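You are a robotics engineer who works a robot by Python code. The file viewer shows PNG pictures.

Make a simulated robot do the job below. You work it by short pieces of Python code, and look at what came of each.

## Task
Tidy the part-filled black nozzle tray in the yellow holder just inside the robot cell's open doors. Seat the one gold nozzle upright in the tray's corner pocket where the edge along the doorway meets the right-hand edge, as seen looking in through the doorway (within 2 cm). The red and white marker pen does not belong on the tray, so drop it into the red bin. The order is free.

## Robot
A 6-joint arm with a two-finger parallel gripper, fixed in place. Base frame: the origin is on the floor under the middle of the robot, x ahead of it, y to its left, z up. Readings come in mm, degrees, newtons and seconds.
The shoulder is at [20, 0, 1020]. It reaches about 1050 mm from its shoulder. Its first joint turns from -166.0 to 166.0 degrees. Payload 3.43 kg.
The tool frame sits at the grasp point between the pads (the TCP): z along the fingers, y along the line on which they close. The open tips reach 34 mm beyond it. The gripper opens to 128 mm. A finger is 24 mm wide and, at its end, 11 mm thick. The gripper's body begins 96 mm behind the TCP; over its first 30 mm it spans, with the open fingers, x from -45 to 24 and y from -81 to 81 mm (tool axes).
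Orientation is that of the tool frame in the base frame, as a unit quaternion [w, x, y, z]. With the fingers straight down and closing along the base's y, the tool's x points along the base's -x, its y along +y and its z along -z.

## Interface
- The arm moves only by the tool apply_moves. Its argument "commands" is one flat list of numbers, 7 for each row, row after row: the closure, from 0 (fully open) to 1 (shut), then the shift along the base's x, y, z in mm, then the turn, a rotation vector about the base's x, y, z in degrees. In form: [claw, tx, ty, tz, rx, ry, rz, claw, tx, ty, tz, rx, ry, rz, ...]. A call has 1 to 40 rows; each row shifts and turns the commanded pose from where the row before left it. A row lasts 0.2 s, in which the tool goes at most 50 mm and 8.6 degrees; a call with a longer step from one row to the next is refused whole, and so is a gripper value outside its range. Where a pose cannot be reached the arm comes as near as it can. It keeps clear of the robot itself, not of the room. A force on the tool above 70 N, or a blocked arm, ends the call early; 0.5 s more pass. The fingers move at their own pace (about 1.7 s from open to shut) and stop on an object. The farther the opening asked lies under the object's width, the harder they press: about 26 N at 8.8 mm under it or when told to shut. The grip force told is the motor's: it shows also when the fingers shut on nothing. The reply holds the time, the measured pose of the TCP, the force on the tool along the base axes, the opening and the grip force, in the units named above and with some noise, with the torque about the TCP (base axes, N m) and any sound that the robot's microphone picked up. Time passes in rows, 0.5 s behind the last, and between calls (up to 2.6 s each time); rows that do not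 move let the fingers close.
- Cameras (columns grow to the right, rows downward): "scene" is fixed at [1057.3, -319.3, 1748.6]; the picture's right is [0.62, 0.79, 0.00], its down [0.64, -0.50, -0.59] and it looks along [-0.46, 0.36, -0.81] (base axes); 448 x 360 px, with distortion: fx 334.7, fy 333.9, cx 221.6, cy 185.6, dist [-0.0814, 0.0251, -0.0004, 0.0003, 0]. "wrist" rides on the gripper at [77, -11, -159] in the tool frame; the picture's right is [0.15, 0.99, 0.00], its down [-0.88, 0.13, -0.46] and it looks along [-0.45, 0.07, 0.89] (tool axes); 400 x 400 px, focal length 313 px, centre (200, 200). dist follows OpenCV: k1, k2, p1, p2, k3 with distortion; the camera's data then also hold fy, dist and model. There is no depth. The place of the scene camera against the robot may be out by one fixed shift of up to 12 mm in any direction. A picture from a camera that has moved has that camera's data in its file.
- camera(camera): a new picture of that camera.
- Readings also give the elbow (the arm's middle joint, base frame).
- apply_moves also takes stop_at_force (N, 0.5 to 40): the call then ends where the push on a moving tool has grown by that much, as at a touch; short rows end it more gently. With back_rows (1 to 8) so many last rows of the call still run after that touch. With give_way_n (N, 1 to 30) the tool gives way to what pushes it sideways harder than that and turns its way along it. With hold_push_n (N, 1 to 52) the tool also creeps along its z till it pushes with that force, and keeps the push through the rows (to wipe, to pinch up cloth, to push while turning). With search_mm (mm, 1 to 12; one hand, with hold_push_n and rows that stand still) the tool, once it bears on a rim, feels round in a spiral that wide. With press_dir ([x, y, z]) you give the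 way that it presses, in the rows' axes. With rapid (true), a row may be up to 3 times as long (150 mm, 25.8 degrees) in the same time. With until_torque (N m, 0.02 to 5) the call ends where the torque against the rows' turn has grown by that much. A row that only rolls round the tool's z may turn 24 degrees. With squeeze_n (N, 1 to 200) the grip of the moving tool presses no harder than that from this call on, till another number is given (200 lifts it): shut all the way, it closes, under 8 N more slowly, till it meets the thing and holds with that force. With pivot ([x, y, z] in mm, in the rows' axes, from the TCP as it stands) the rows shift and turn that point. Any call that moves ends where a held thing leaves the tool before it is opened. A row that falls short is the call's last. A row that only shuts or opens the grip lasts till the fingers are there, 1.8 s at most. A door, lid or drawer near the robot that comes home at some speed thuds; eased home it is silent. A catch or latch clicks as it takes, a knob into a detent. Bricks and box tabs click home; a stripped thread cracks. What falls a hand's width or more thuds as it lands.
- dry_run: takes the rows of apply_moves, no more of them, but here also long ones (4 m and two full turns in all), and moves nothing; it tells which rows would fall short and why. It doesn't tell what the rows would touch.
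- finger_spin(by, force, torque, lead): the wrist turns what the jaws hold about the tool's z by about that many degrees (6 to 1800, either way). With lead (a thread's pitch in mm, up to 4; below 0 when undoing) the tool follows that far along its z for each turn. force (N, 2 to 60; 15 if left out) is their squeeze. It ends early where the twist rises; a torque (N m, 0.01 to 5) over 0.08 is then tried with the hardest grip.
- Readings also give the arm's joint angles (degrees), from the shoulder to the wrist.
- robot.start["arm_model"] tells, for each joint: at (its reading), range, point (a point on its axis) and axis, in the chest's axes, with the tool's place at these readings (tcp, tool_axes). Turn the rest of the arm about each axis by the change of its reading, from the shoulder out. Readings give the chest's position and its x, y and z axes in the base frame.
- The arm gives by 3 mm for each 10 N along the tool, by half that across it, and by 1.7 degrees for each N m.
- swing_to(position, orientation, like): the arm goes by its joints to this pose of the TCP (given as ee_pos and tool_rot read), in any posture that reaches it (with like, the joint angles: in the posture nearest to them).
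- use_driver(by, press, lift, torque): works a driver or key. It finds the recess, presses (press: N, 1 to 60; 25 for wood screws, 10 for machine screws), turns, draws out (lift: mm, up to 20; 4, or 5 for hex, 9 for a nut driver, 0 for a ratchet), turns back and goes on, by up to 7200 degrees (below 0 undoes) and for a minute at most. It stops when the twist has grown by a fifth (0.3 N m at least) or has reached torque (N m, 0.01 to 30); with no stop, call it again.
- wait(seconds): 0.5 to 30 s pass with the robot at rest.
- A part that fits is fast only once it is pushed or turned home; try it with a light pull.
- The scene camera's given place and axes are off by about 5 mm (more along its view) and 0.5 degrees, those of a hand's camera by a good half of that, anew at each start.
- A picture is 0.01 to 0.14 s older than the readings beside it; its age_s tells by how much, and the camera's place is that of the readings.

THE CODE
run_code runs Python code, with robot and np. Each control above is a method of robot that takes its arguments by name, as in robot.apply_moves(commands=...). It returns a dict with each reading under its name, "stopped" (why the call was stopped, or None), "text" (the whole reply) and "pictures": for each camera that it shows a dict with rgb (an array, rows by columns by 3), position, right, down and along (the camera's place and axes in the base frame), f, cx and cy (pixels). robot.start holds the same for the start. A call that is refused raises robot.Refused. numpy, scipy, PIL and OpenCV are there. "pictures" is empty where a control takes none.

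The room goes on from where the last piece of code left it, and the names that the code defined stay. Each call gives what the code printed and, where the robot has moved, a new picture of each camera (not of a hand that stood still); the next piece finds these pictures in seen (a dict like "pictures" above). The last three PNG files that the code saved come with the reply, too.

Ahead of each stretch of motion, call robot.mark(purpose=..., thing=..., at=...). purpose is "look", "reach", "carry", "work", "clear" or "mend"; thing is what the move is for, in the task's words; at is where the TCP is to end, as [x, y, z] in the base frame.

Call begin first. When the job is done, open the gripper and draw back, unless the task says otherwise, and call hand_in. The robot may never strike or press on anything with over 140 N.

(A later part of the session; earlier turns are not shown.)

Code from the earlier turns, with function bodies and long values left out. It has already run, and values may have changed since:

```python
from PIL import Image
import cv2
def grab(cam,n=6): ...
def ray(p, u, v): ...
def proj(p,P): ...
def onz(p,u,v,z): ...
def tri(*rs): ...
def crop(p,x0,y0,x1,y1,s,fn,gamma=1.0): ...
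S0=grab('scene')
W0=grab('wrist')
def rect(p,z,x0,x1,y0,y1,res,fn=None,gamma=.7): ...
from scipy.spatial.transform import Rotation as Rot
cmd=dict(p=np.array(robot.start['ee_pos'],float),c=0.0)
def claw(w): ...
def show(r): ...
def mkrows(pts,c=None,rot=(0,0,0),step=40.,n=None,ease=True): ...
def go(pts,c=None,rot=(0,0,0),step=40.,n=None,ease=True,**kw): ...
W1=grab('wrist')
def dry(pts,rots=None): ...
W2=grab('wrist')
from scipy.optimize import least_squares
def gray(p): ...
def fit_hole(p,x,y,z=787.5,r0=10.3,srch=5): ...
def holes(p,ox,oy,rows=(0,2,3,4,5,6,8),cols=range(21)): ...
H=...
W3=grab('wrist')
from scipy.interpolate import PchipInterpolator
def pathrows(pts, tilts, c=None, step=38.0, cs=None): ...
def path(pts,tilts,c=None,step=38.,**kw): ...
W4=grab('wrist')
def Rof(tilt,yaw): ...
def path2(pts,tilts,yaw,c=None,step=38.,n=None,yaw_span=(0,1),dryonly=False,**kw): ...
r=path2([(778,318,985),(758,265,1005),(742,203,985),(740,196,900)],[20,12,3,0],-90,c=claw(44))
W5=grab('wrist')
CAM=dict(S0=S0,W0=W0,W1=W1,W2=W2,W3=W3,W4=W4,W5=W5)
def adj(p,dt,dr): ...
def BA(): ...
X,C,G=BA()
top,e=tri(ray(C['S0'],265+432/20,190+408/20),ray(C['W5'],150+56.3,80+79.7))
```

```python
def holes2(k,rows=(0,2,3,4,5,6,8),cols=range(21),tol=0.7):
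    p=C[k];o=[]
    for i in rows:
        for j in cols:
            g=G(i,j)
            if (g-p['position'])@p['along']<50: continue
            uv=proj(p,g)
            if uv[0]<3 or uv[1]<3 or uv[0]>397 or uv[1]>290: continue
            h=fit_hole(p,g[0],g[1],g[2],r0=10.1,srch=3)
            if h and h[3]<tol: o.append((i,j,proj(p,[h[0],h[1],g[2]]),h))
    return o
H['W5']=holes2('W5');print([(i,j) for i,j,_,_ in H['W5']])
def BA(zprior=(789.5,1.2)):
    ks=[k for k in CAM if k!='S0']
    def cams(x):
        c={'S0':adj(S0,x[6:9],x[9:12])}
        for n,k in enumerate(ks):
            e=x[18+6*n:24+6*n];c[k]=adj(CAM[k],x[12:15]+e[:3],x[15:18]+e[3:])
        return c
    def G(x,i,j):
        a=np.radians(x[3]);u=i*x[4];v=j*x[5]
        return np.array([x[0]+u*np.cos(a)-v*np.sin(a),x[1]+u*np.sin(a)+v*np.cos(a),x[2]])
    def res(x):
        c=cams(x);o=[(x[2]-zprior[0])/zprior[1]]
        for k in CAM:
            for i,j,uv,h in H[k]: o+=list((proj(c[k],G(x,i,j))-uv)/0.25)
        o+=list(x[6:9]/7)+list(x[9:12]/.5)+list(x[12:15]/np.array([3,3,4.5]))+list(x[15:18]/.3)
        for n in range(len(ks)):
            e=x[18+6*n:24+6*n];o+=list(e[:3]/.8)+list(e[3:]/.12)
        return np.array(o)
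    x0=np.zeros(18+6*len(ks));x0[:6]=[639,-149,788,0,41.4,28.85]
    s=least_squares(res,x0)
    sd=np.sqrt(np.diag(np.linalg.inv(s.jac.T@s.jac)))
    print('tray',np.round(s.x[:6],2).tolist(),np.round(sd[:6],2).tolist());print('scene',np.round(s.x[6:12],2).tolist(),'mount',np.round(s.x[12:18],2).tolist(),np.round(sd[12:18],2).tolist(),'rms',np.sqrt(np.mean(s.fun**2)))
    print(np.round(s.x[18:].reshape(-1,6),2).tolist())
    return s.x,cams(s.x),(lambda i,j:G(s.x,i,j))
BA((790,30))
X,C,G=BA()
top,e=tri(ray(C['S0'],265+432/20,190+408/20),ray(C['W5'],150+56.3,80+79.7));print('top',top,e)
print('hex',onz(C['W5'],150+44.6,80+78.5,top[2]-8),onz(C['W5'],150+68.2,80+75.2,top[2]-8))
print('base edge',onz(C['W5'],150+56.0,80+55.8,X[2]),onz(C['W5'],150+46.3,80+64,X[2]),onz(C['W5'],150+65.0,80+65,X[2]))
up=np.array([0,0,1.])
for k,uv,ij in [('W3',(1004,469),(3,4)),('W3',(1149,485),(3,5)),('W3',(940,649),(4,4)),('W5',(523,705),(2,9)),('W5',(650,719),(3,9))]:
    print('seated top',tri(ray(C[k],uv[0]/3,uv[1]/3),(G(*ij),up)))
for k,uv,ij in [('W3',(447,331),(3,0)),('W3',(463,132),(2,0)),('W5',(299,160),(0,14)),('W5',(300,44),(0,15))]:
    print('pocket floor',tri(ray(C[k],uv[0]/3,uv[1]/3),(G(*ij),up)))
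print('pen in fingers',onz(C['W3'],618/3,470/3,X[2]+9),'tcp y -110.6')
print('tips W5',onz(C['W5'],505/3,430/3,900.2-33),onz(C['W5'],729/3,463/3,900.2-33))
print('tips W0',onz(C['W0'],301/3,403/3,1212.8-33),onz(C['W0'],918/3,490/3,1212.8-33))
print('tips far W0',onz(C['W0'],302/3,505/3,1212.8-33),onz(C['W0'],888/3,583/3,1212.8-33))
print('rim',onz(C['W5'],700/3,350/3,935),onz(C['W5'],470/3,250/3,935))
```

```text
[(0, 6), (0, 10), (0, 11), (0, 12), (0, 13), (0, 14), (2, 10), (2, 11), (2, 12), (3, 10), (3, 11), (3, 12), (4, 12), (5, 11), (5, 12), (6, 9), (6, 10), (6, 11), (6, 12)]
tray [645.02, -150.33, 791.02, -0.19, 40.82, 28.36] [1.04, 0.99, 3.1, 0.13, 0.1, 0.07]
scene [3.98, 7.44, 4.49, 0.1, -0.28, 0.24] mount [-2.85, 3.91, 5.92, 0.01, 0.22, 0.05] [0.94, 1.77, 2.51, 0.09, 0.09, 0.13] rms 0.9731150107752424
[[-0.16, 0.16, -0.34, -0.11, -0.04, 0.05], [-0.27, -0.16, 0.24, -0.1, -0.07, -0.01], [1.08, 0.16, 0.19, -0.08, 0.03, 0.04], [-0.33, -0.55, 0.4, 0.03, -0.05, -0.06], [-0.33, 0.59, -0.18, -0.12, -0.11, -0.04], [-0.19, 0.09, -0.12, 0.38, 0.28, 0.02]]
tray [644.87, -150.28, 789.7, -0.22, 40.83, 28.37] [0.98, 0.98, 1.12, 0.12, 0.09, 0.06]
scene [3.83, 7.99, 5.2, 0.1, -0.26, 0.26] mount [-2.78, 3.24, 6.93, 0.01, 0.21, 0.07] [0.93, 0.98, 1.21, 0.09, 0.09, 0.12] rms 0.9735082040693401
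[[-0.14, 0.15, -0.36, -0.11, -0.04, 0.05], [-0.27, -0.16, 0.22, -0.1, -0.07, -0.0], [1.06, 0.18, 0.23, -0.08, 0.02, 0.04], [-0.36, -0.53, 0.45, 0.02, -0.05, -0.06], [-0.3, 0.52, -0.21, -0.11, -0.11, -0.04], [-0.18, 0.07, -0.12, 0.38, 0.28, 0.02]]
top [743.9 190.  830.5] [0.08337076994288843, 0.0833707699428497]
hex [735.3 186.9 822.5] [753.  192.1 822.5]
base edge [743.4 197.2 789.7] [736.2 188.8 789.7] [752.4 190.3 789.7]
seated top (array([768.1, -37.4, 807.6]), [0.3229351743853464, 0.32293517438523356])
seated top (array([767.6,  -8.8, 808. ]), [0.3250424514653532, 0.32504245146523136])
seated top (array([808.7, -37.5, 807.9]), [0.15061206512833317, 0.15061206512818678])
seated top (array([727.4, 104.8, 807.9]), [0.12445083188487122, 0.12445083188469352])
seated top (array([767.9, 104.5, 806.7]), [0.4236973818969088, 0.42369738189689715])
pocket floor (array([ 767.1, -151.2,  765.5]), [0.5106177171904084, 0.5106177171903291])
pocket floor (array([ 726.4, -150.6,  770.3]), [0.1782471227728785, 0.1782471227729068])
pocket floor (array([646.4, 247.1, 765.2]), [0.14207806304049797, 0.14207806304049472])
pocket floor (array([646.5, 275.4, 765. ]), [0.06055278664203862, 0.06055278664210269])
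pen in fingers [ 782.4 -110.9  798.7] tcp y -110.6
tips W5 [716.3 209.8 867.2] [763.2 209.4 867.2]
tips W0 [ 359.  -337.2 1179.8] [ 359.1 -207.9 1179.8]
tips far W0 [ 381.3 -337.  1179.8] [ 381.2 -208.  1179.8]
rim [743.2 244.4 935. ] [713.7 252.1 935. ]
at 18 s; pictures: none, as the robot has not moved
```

```python
robot.mark(purpose='reach',thing='gold nozzle',at=[744,188,849])
r=path2([(744,188.2,872),(744.2,187.7,849)],[0,0],-103,c=claw(36),n=4)
W6=grab('wrist')
CAM['W6']=W6;C['W6']=adj(W6,X[12:15],X[15:18]);H['W6']=holes2('W6');print(len(H['W6']))
crop(W6,0,0,400,300,3,'a.png',0.7)
crop(W6,150,110,270,210,10,'b.png',0.7)
```

```text
4 every row is in reach
{'stopped': None, 'time_s': 19.7, 'ee_pos': [743.2, 187.5, 850.2], 'tool_rot': [-0.001, 0.783, 0.622, 0.002], 'force': [0.1, -0.7, 0.0], 'torque': [-0.02, 0.01, -0.04], 'grip_width': 35.2, 'grip_force': 0.1}
11
at 20 s; pictures: scene, wrist, a.png, b.png
```

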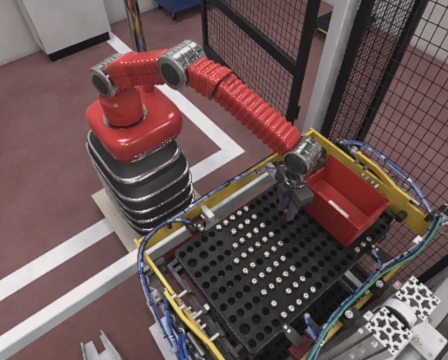

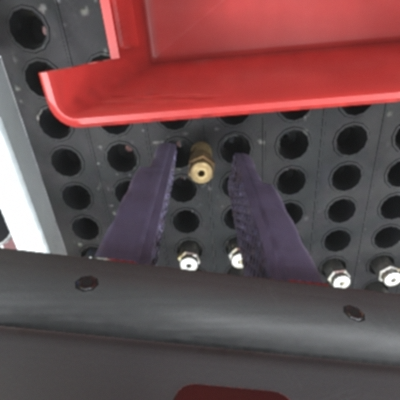

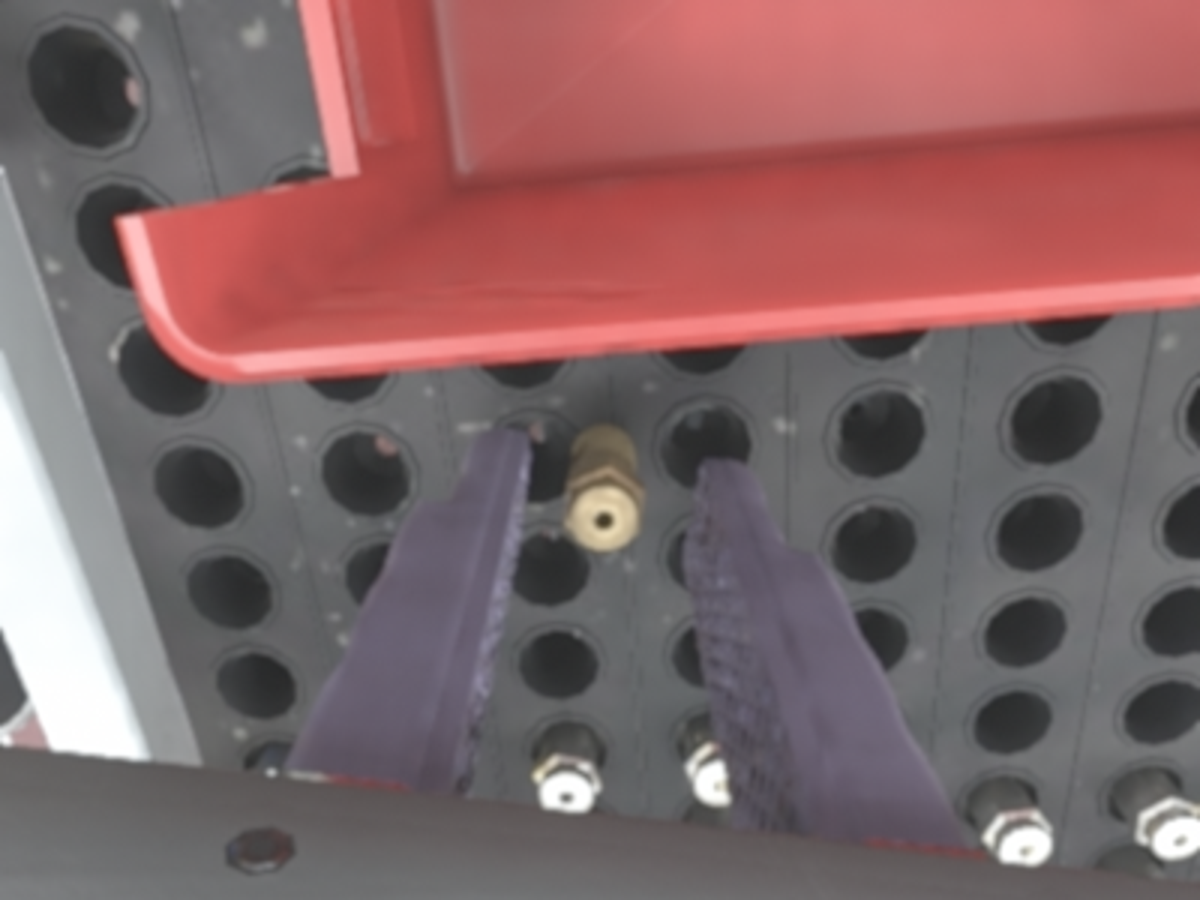

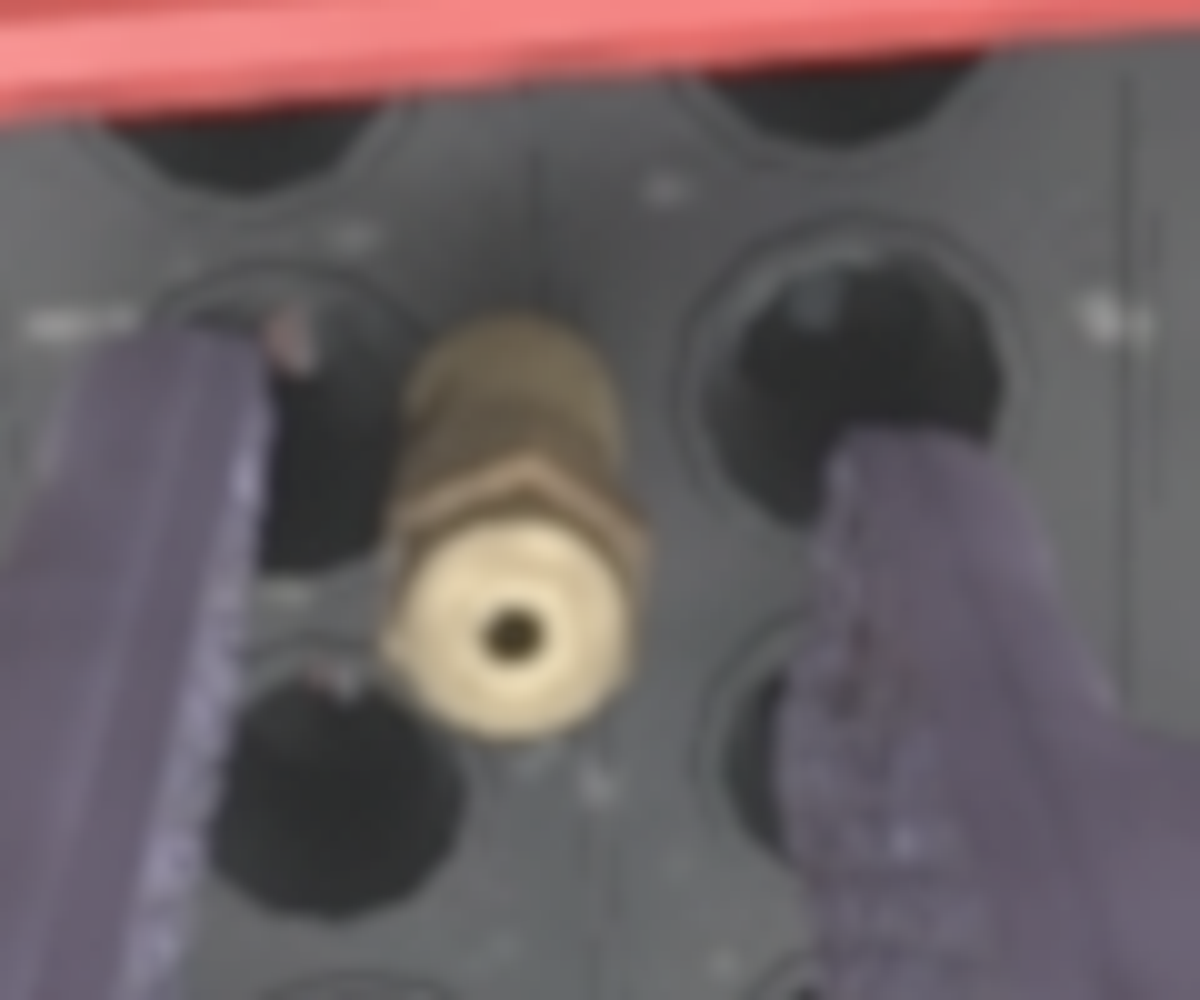

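```python
X,C,G=BA()
top,e=tri(ray(C['S0'],265+432/20,190+408/20),ray(C['W5'],150+56.3,80+79.7),ray(C['W6'],150+51.3,110+63.6));print('top',top,e)
def toolR(r):
    q=r['tool_rot'];return Rot.from_quat([q[1],q[2],q[3],q[0]]).as_matrix()
r6=r
print('top in tool',toolR(r).T@(top-np.array(r['ee_pos'])))
a=onz(C['W6'],150+26.5,110+34.0,850.2-33);b=onz(C['W6'],150+84,110+43,850.2-33)
print('tips',toolR(r).T@(a-np.array(r['ee_pos'])),toolR(r).T@(b-np.array(r['ee_pos'])))
```

```text
tray [643.55, -150.79, 789.72, -0.19, 40.85, 28.39] [0.84, 0.84, 1.12, 0.12, 0.09, 0.06]
scene [2.98, 7.29, 5.05, 0.1, -0.29, 0.24] mount [-3.16, 1.88, 6.16, -0.04, 0.22, 0.08] [0.78, 0.86, 1.16, 0.08, 0.09, 0.12] rms 0.9538068347943144
[[-0.16, 0.03, -0.36, -0.08, -0.04, 0.03], [-0.26, -0.2, 0.21, -0.08, -0.06, -0.02], [1.13, 0.23, 0.27, -0.07, 0.04, 0.02], [-0.29, -0.49, 0.45, 0.02, -0.04, -0.08], [-0.28, 0.54, -0.25, -0.12, -0.1, -0.05], [-1.13, 1.1, 0.46, 0.35, 0.25, -0.02], [0.78, -1.08, -0.6, -0.03, -0.01, 0.12]]
top [742.4 189.8 830.4] [0.0443902466726635, 0.06970764245950818, 0.03159384555615315]
top in tool [ 2.  -1.3 19.8]
tips [ 13.8 -18.4  33. ] [13.2 17.8 33.1]
at 20 s; pictures: none, as the robot has not moved
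```

```python
r=robot.apply_moves(commands=[1,0,0,0,0,0,0]);cmd['c']=1.;show(r);r7=r
W7=grab('wrist')
crop(W7,150,110,270,210,10,'b.png',0.7)
```

```text
{'stopped': None, 'time_s': 20.5, 'ee_pos': [743.4, 188.8, 848.7], 'tool_rot': [-0.001, 0.783, 0.622, 0.002], 'force': [0.4, -0.8, -0.3], 'torque': [0.0, -0.02, -0.02], 'grip_width': 14.6, 'grip_force': 26.2}
at 21 s; pictures: scene, wrist, b.png
```

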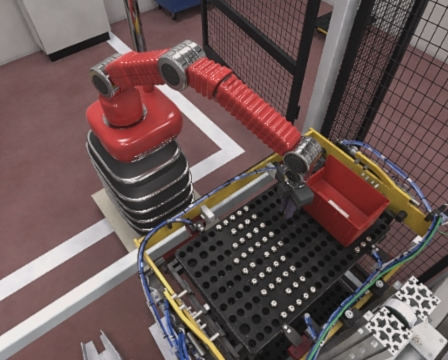

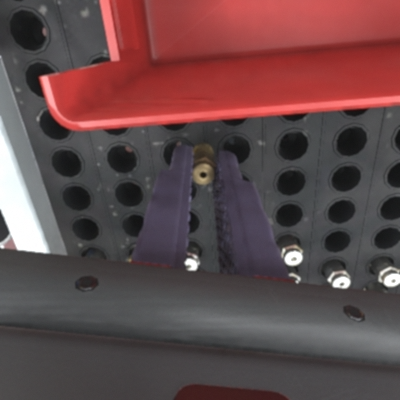

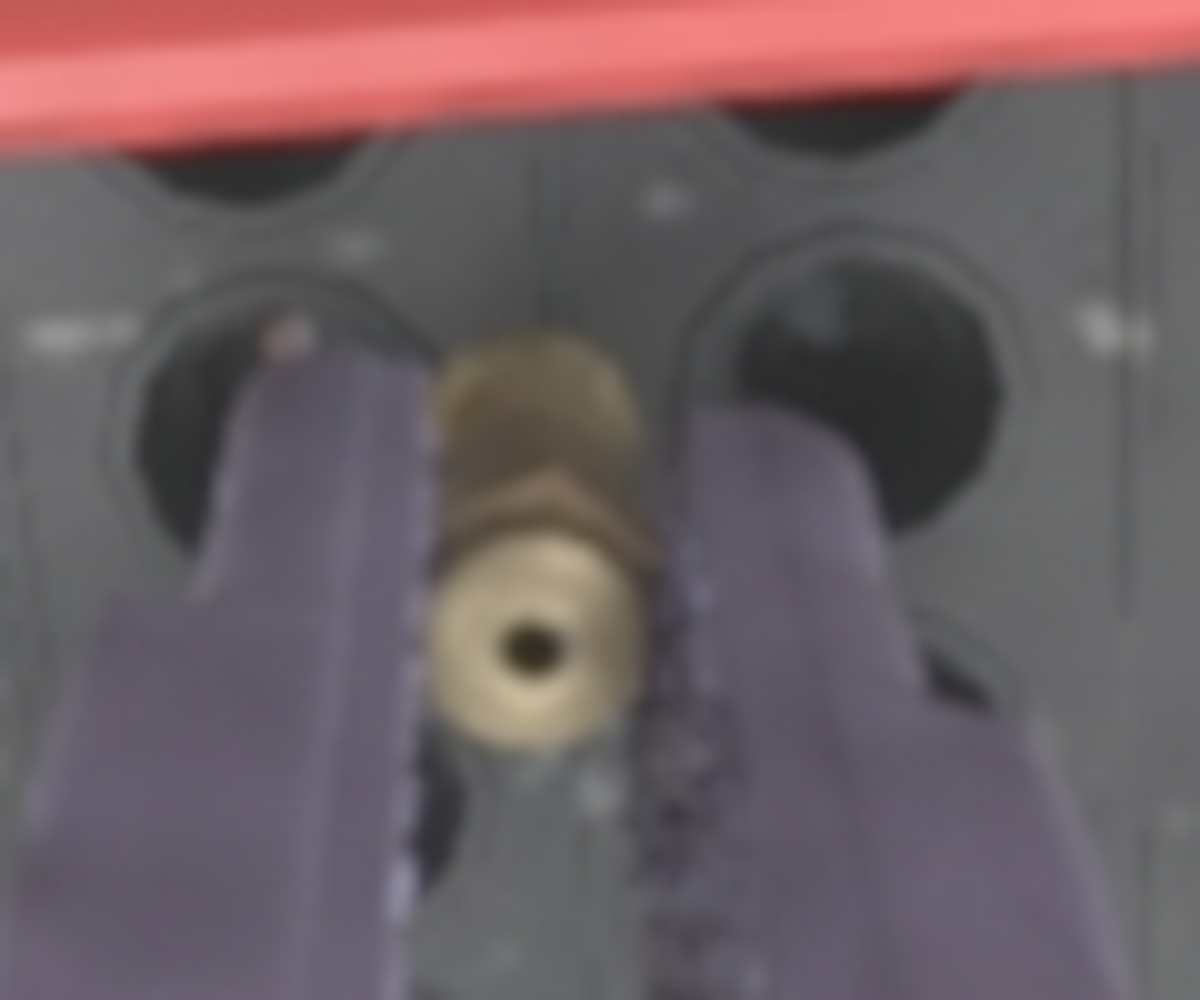

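```python
robot.mark(purpose='carry',thing='gold nozzle',at=[644,-152,826])
r=path2([(742,182,880),(725,125,900),(660,-105,897),(645,-149,880),(644,-152,857)],[0]*5,-103,step=42)
W8=grab('wrist');r8=r
CAM['W8']=W8;C['W8']=adj(W8,X[12:15],X[15:18]);H['W8']=holes2('W8');print([(i,j) for i,j,_,_ in H['W8']])
crop(W8,0,0,400,300,3,'a.png',0.7)
crop(W8,150,110,270,210,10,'b.png',0.7)
```

```text
13 every row is in reach
{'stopped': None, 'time_s': 23.5, 'ee_pos': [641.2, -152.0, 856.7], 'tool_rot': [-0.001, 0.782, 0.623, -0.002], 'force': [0.4, 0.1, -0.3], 'torque': [-0.02, -0.01, -0.04], 'grip_width': 14.6, 'grip_force': 25.7}
[(0, 1), (0, 2), (2, 0), (2, 1), (2, 2), (3, 0)]
at 24 s; pictures: scene, wrist, a.png, b.png
```

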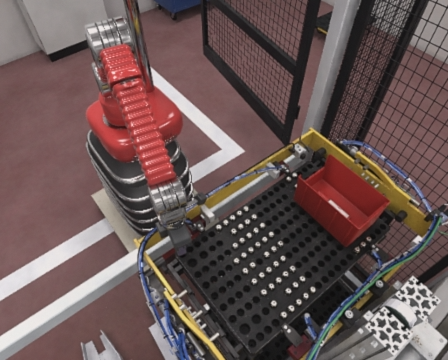

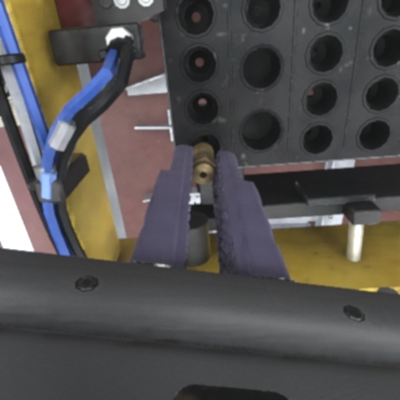

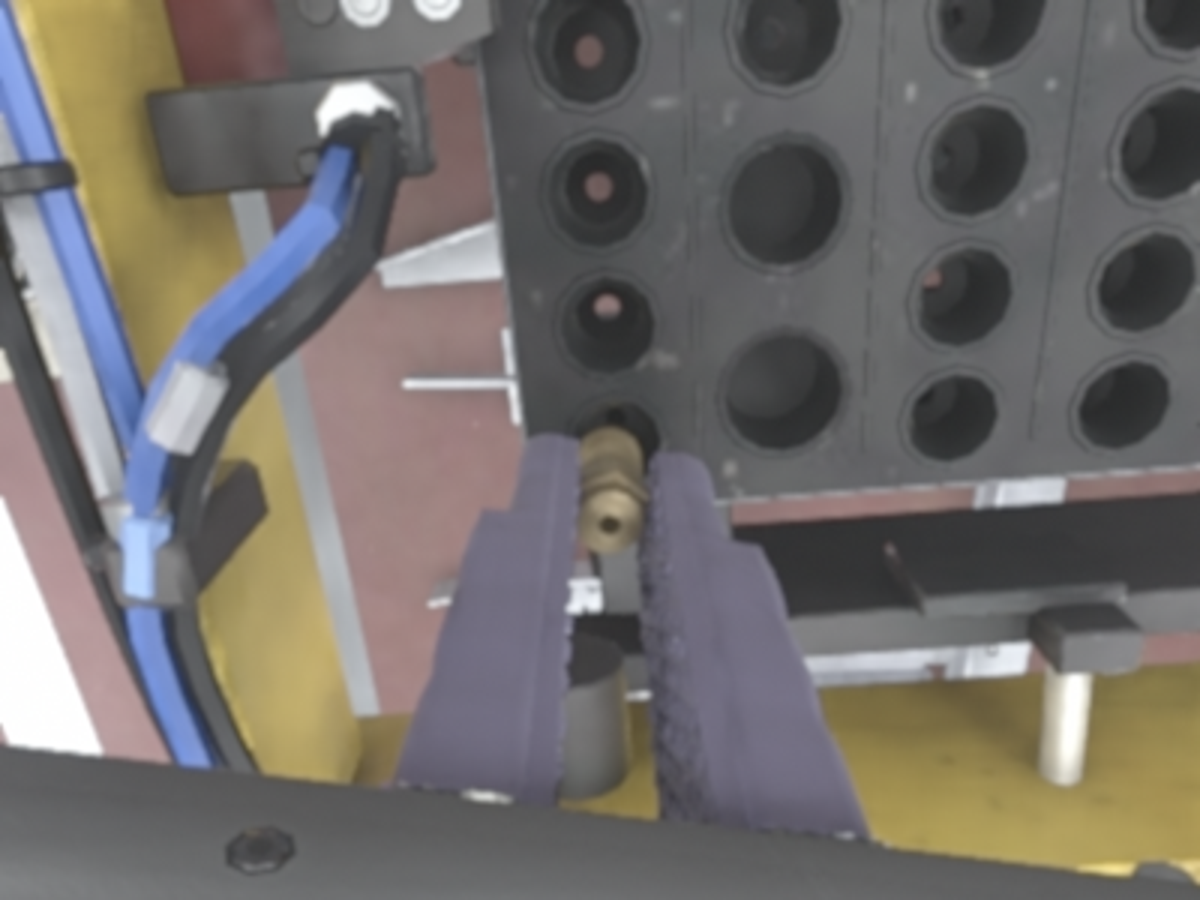

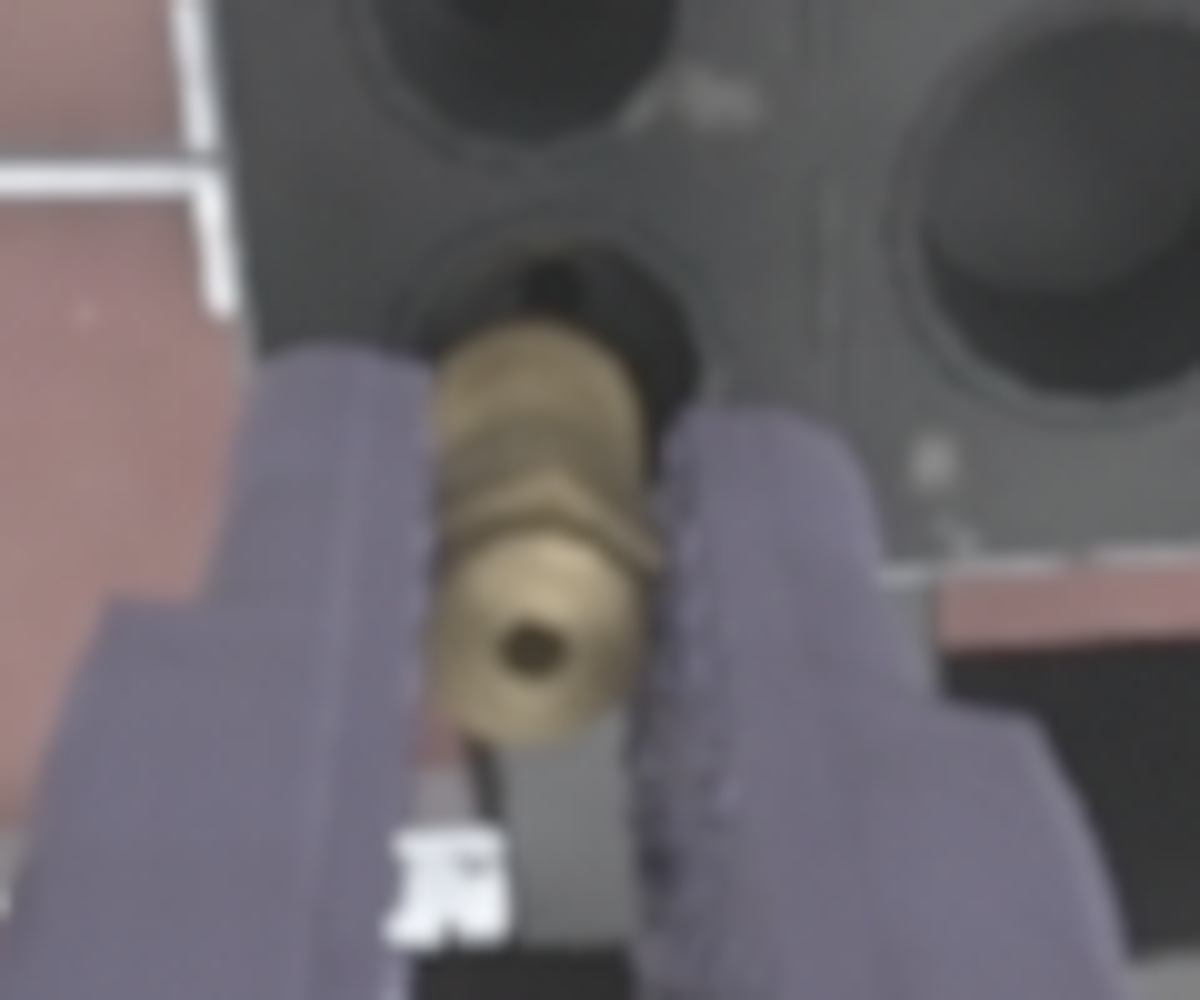

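```python
CAM['W7']=W7;C['W7']=adj(W7,X[12:15],X[15:18]);H['W7']=holes2('W7')
X,C,G=BA()
dz=C['W8']['position'][2]-C['W7']['position'][2];print('height over tray',dz)
t8=onz(C['W8'],150+53.4,110+64.8,830.4+dz);print('top',t8,'pocket',G(0,0))
b=[onz(C['W8'],150+u/10,110+v/10,X[2]+dz) for u,v in [(535,317),(642,420),(440,375),(610,350),(475,335)]]
b=np.array(b);s=least_squares(lambda x:np.linalg.norm(b[:,:2]-x[:2],axis=1)-x[2],[643,-151,8]);print('base',s.x)
t7=onz(C['W7'],150+53.4,110+65,830.4);b=np.array([onz(C['W7'],150+u/10,110+v/10,X[2]) for u,v in [(535,328),(640,425),(440,380),(610,358),(475,345)]])
print(t7,least_squares(lambda x:np.linalg.norm(b[:,:2]-x[:2],axis=1)-x[2],[743,190,8]).x)
im=np.array(Image.open('b.png'));th=np.linspace(0,2*np.pi,60)
def circ(P,rr,col):
    uv=(proj(C['W8'],np.array(P)+rr*np.stack([np.cos(th),np.sin(th),0*th],1))-[150,110])*10
    cv2.polylines(im,[uv.astype(np.int32)],True,col,1)
circ(G(0,0),10.2,(0,255,0));circ(G(0,1),10.2,(0,255,0));circ([s.x[0],s.x[1],X[2]+dz],s.x[2],(255,0,0));circ([s.x[0],s.x[1],X[2]],s.x[2],(255,255,0))
Image.fromarray(im).save('c.png')
```

```text
tray [643.25, -150.91, 789.79, -0.11, 40.91, 28.43] [0.6, 0.6, 1.11, 0.1, 0.07, 0.05]
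scene [3.32, 6.77, 3.86, 0.11, -0.32, 0.17] mount [-3.11, 1.49, 5.65, -0.1, 0.24, 0.02] [0.58, 0.74, 1.08, 0.07, 0.08, 0.09] rms 0.919194264533842
[[-0.27, -0.09, -0.38, -0.05, -0.06, 0.03], [-0.34, -0.21, 0.14, -0.07, -0.06, -0.04], [1.14, 0.38, 0.34, -0.05, 0.05, 0.01], [-0.28, -0.37, 0.5, 0.02, -0.03, -0.09], [-0.06, 0.4, -0.21, -0.1, -0.06, -0.03], [-1.71, 0.98, 0.27, 0.39, 0.24, -0.04], [0.15, -1.13, -0.66, -0.01, -0.04, 0.1], [-0.4, -0.28, -0.6, 0.02, -0.03, 0.05], [1.56, 0.42, 0.77, -0.17, 0.03, 0.0]]
height over tray 7.9258650570383224
top [ 640.8 -151.4  838.3] pocket [ 643.3 -150.9  789.8]
base [ 641.4 -150.9    7.6]
[743.1 190.2 830.4] [743.5 190.1   7.7]
at 24 s; pictures: c.png
```

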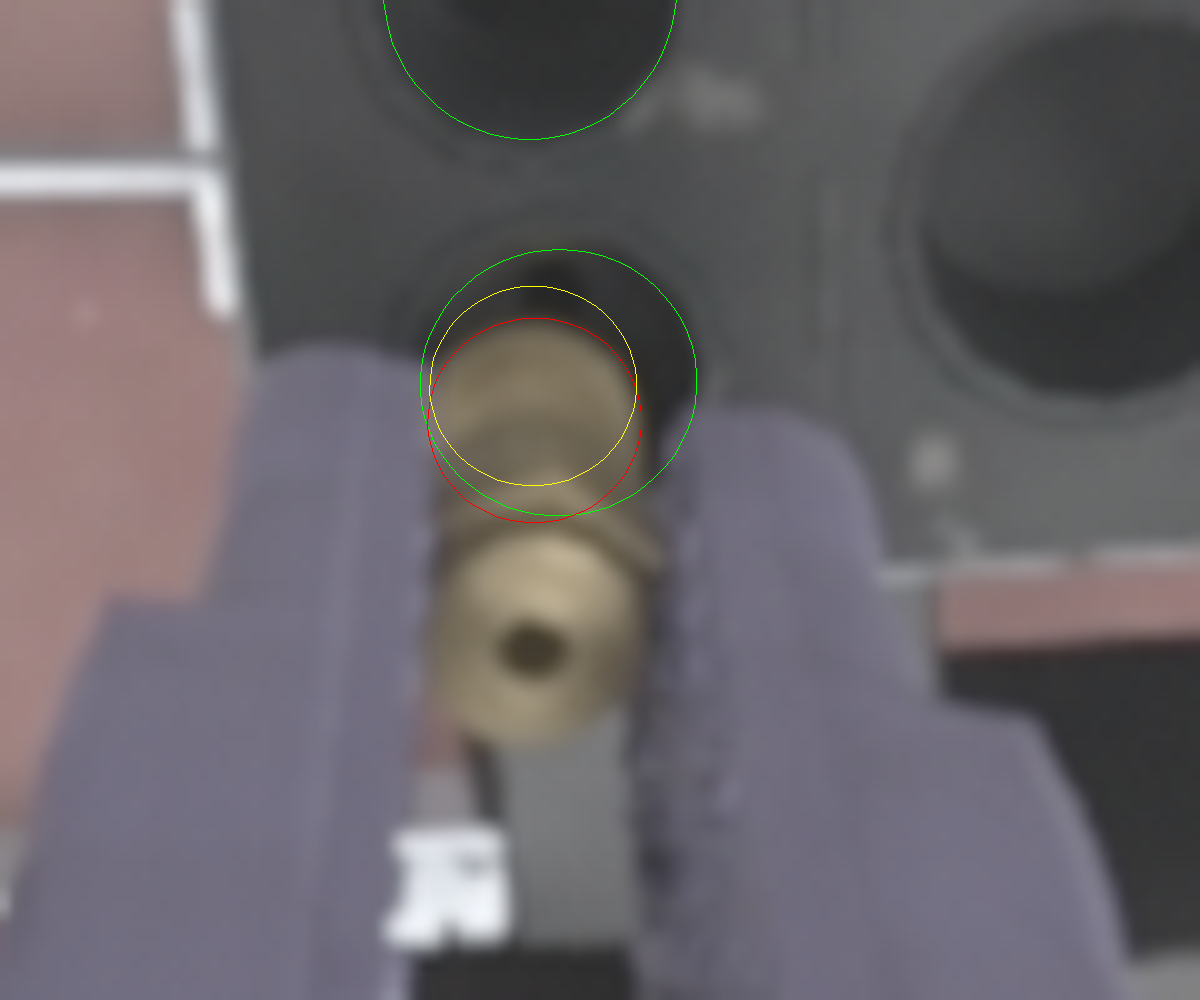

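```python
robot.mark(purpose='carry',thing='gold nozzle',at=[644,-152,825])
rows=[1,1.8,0,-4,0,0,0]+[1,0,0,-4.5,0,0,0]*5+[1,0,0,-2.5,0,0,0]+[1,0,0,-1.5,0,0,0]*3
r=robot.apply_moves(commands=rows,stop_at_force=4);show(r);print(r['text'])
W9=grab('wrist');r9=r
CAM['W9']=W9;C['W9']=adj(W9,X[12:15],X[15:18]);H['W9']=holes2('W9');print([(i,j) for i,j,_,_ in H['W9']])
crop(W9,0,0,400,300,3,'a.png',0.7)
crop(W9,150,110,270,210,10,'b.png',0.7)
```

```text
{'stopped': "stopped in row 10: the force on the tool changed by as much as was asked; the commanded pose now lies on the row's line, as far along as the tool got", 'time_s': 26.2, 'ee_pos': [645.0, -150.9, 826.9], 'tool_rot': [-0.001, 0.783, 0.622, -0.001], 'force': [0.9, -0.2, 1.5], 'torque': [0.04, 0.0, -0.01], 'grip_width': 14.6, 'grip_force': 25.7}
time_s: 26.2
ee_pos: [645.0, -150.9, 826.9]
tool_rot: [-0.001, 0.783, 0.622, -0.001]
force: [0.9, -0.2, 1.5]
torque: [0.04, 0.0, -0.01]
grip_width: 14.6
grip_force: 25.7
joint angles: [13.6, 42.3, 0.0, 84.5, 0.0, 53.3, 89.5]
elbow: [309.8, -70.3, 1288.1]
joints allow a turn about the tool's z of: [80.0, -260.0]
chest position: [1.3, -0.4, 1018.6]
chest axes: [[1.0, 0.0, -0.0004], [0.0, 1.0, 0.0], [0.0004, 0.0, 1.0]]
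stopped in row 10: the force on the tool changed by as much as was asked; the commanded pose now lies on the row's line, as far along as the tool got
[(0, 1), (0, 2), (2, 0), (2, 1), (2, 2)]
at 26 s; pictures: scene, wrist, a.png, b.png
```

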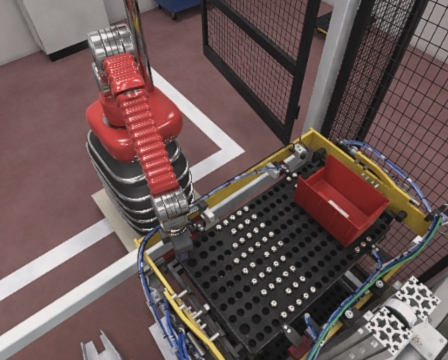

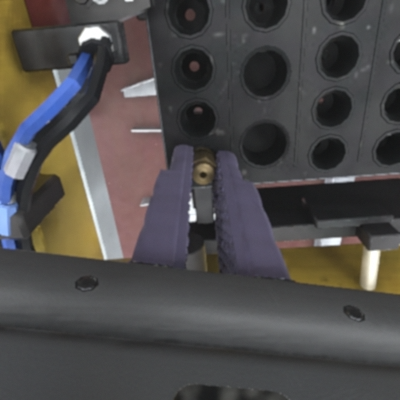

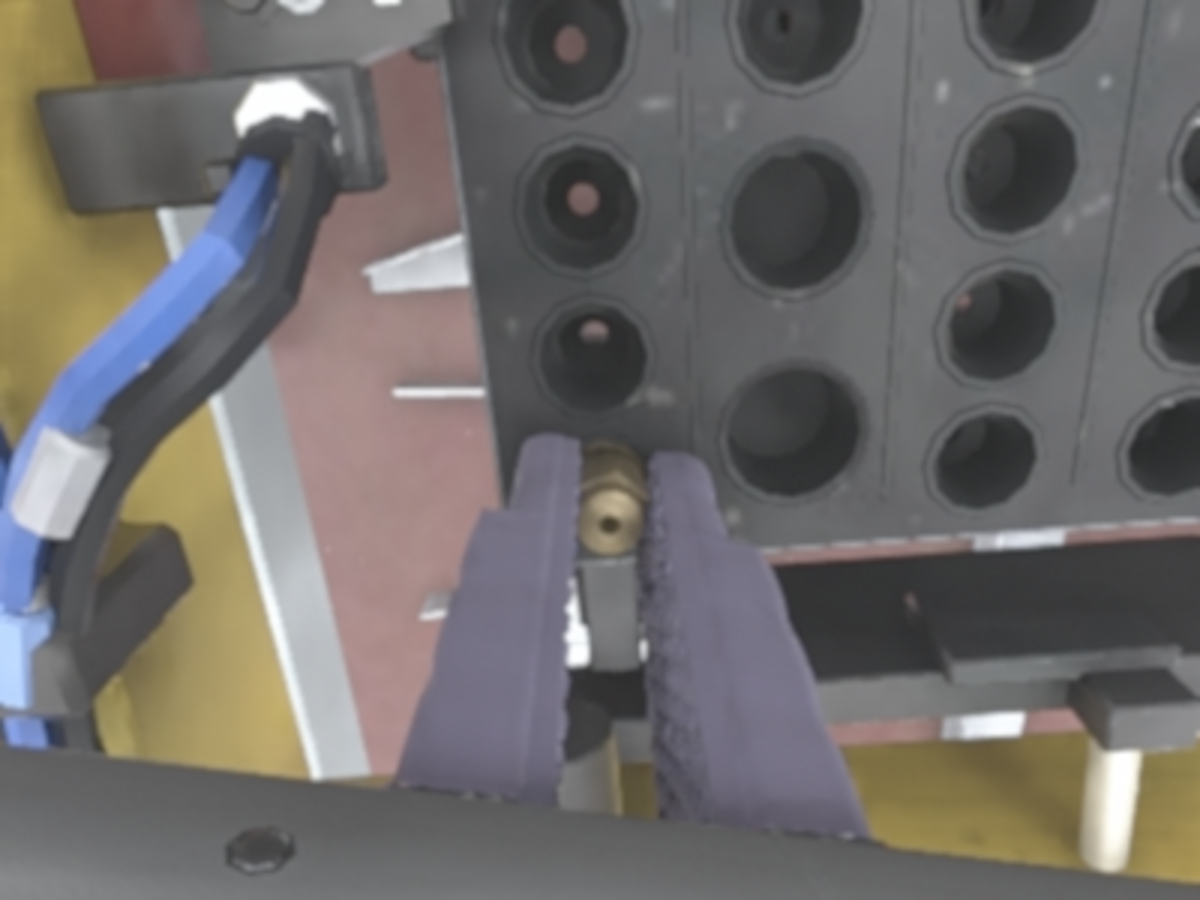

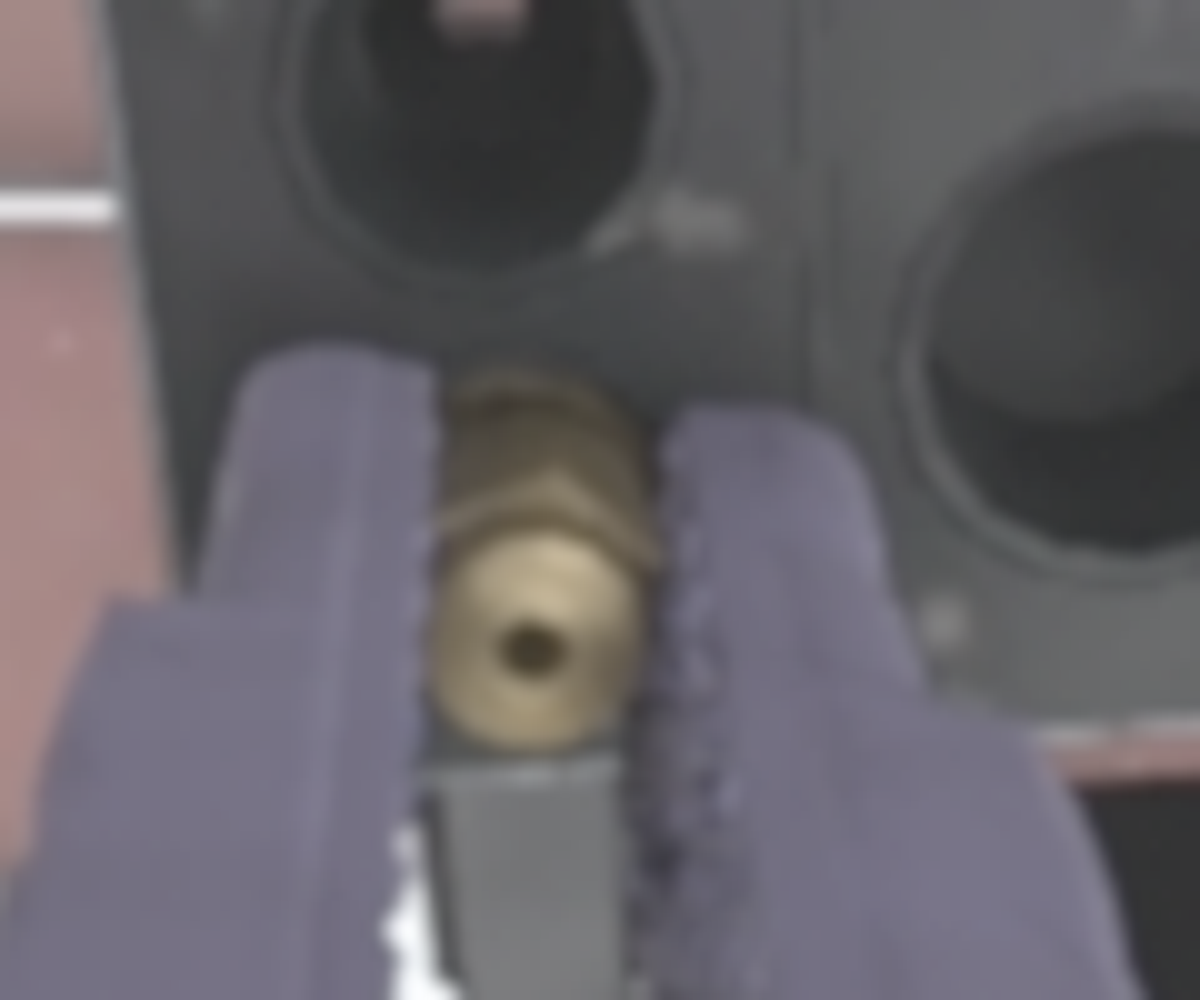

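```python
cmd['p']=np.array(r['ee_pos'],float)
robot.mark(purpose='clear',thing='gold nozzle',at=[640,-140,980])
r=robot.apply_moves(commands=[claw(34),0,0,0,0,0,0]);cmd['c']=claw(34);show(r)
r=path2([(645,-151,880),(640,-140,980)],[0,0],-103,c=claw(60),step=36)
W10=grab('wrist');S10=grab('scene')
CAM['W10']=W10;C['W10']=adj(W10,X[12:15],X[15:18]);H['W10']=holes2('W10')
X,C,G=BA()
uv=proj(C['W10'],G(0,0)+[0,0,18]);print(uv,(uv-[160,70])*12)
crop(W10,160,70,260,150,12,'a.png',0.7)
crop(S10,150,130,410,360,5,'b.png',0.8)
d=np.abs(S10['rgb']-S0['rgb']).mean(2);Image.fromarray(np.clip(d*4,0,255).astype(np.uint8)[130:360,150:410]).resize((1040,920)).save('c.png')
```

```text
{'stopped': None, 'time_s': 27.0, 'ee_pos': [645.4, -150.4, 825.8], 'tool_rot': [-0.001, 0.783, 0.622, -0.001], 'force': [-0.7, 0.9, 0.6], 'torque': [-0.01, -0.02, 0.01], 'grip_width': 33.7, 'grip_force': 0.0}
6 every row is in reach
{'stopped': None, 'time_s': 28.9, 'ee_pos': [638.4, -139.4, 979.8], 'tool_rot': [0.001, 0.783, 0.622, 0.001], 'force': [0.2, -0.1, 0.8], 'torque': [-0.01, 0.02, 0.0], 'grip_width': 59.8, 'grip_force': 0.1}
tray [644.13, -150.51, 790.02, -0.08, 40.82, 28.36] [0.48, 0.48, 1.1, 0.09, 0.06, 0.04]
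scene [4.17, 7.34, 5.77, 0.1, -0.35, 0.14] mount [-2.81, 2.04, 6.23, -0.11, 0.23, -0.0] [0.51, 0.7, 1.05, 0.07, 0.07, 0.08] rms 0.8767304475078935
[[-0.22, 0.01, -0.25, -0.05, -0.06, 0.03], [-0.28, -0.15, 0.44, -0.07, -0.05, -0.04], [1.18, 0.35, 0.35, -0.05, 0.07, 0.01], [-0.23, -0.38, 0.44, 0.02, -0.02, -0.09], [-0.27, 0.18, -0.33, -0.05, -0.09, -0.02], [-1.6, 0.82, 0.29, 0.4, 0.26, -0.04], [0.32, -1.36, -0.79, 0.01, -0.01, 0.09], [0.04, -1.0, -0.98, 0.09, 0.02, 0.05], [1.73, 0.2, 0.64, -0.15, 0.05, 0.0], [-0.22, 0.4, 0.21, -0.04, -0.04, 0.03], [-0.66, 1.09, 0.19, -0.14, -0.09, -0.01]]
[207.3 127.8] [567.2 693.7]
at 29 s; pictures: scene, wrist, a.png, b.png, c.png
```

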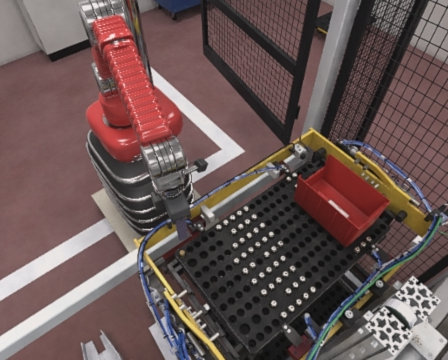

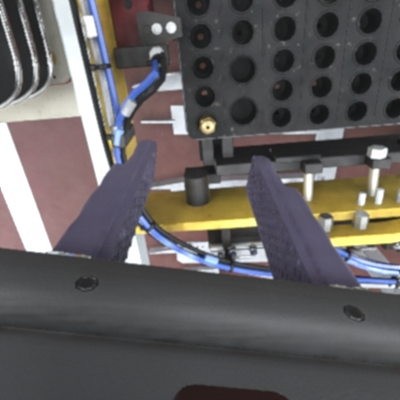

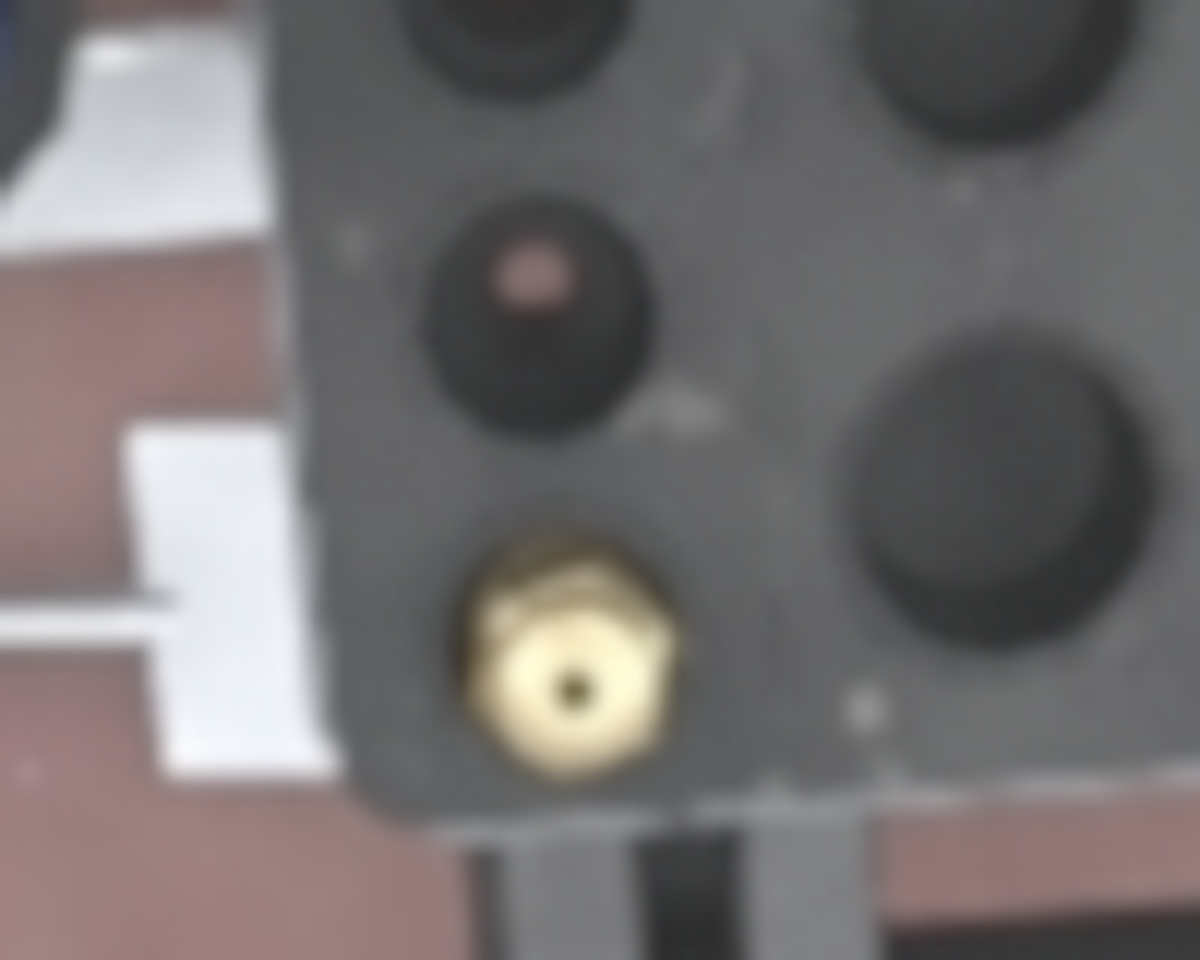

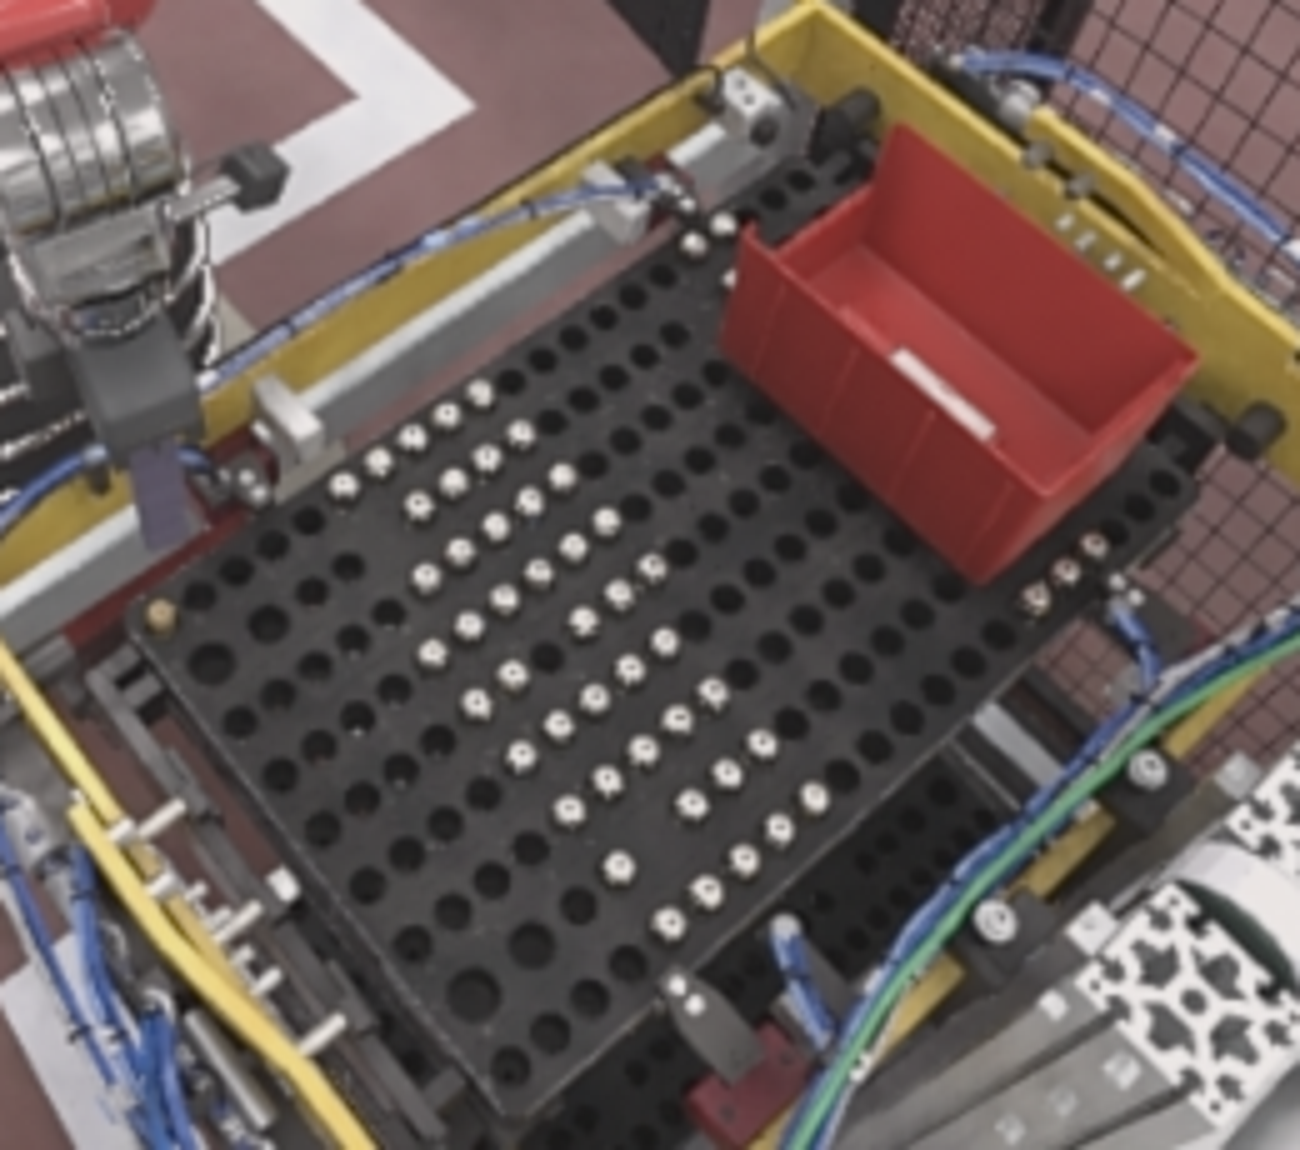

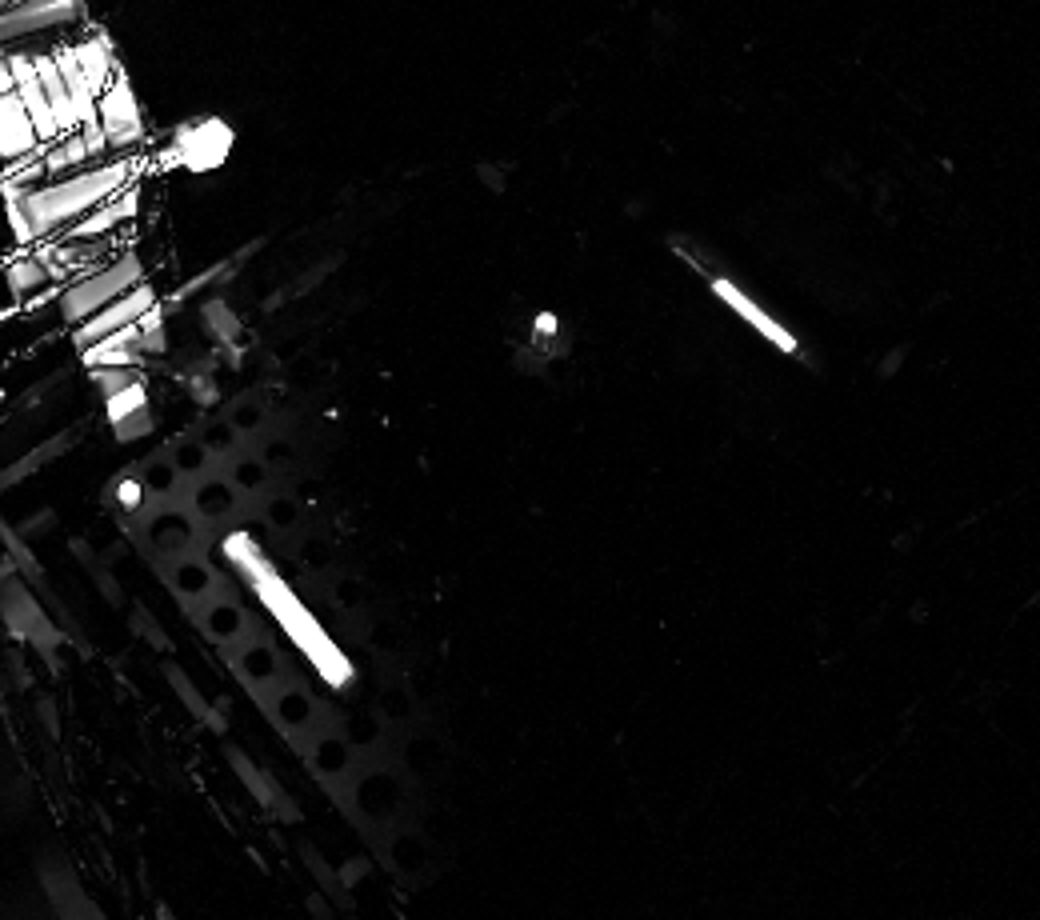

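Request:
hand_in()

```text
Handed in.
```

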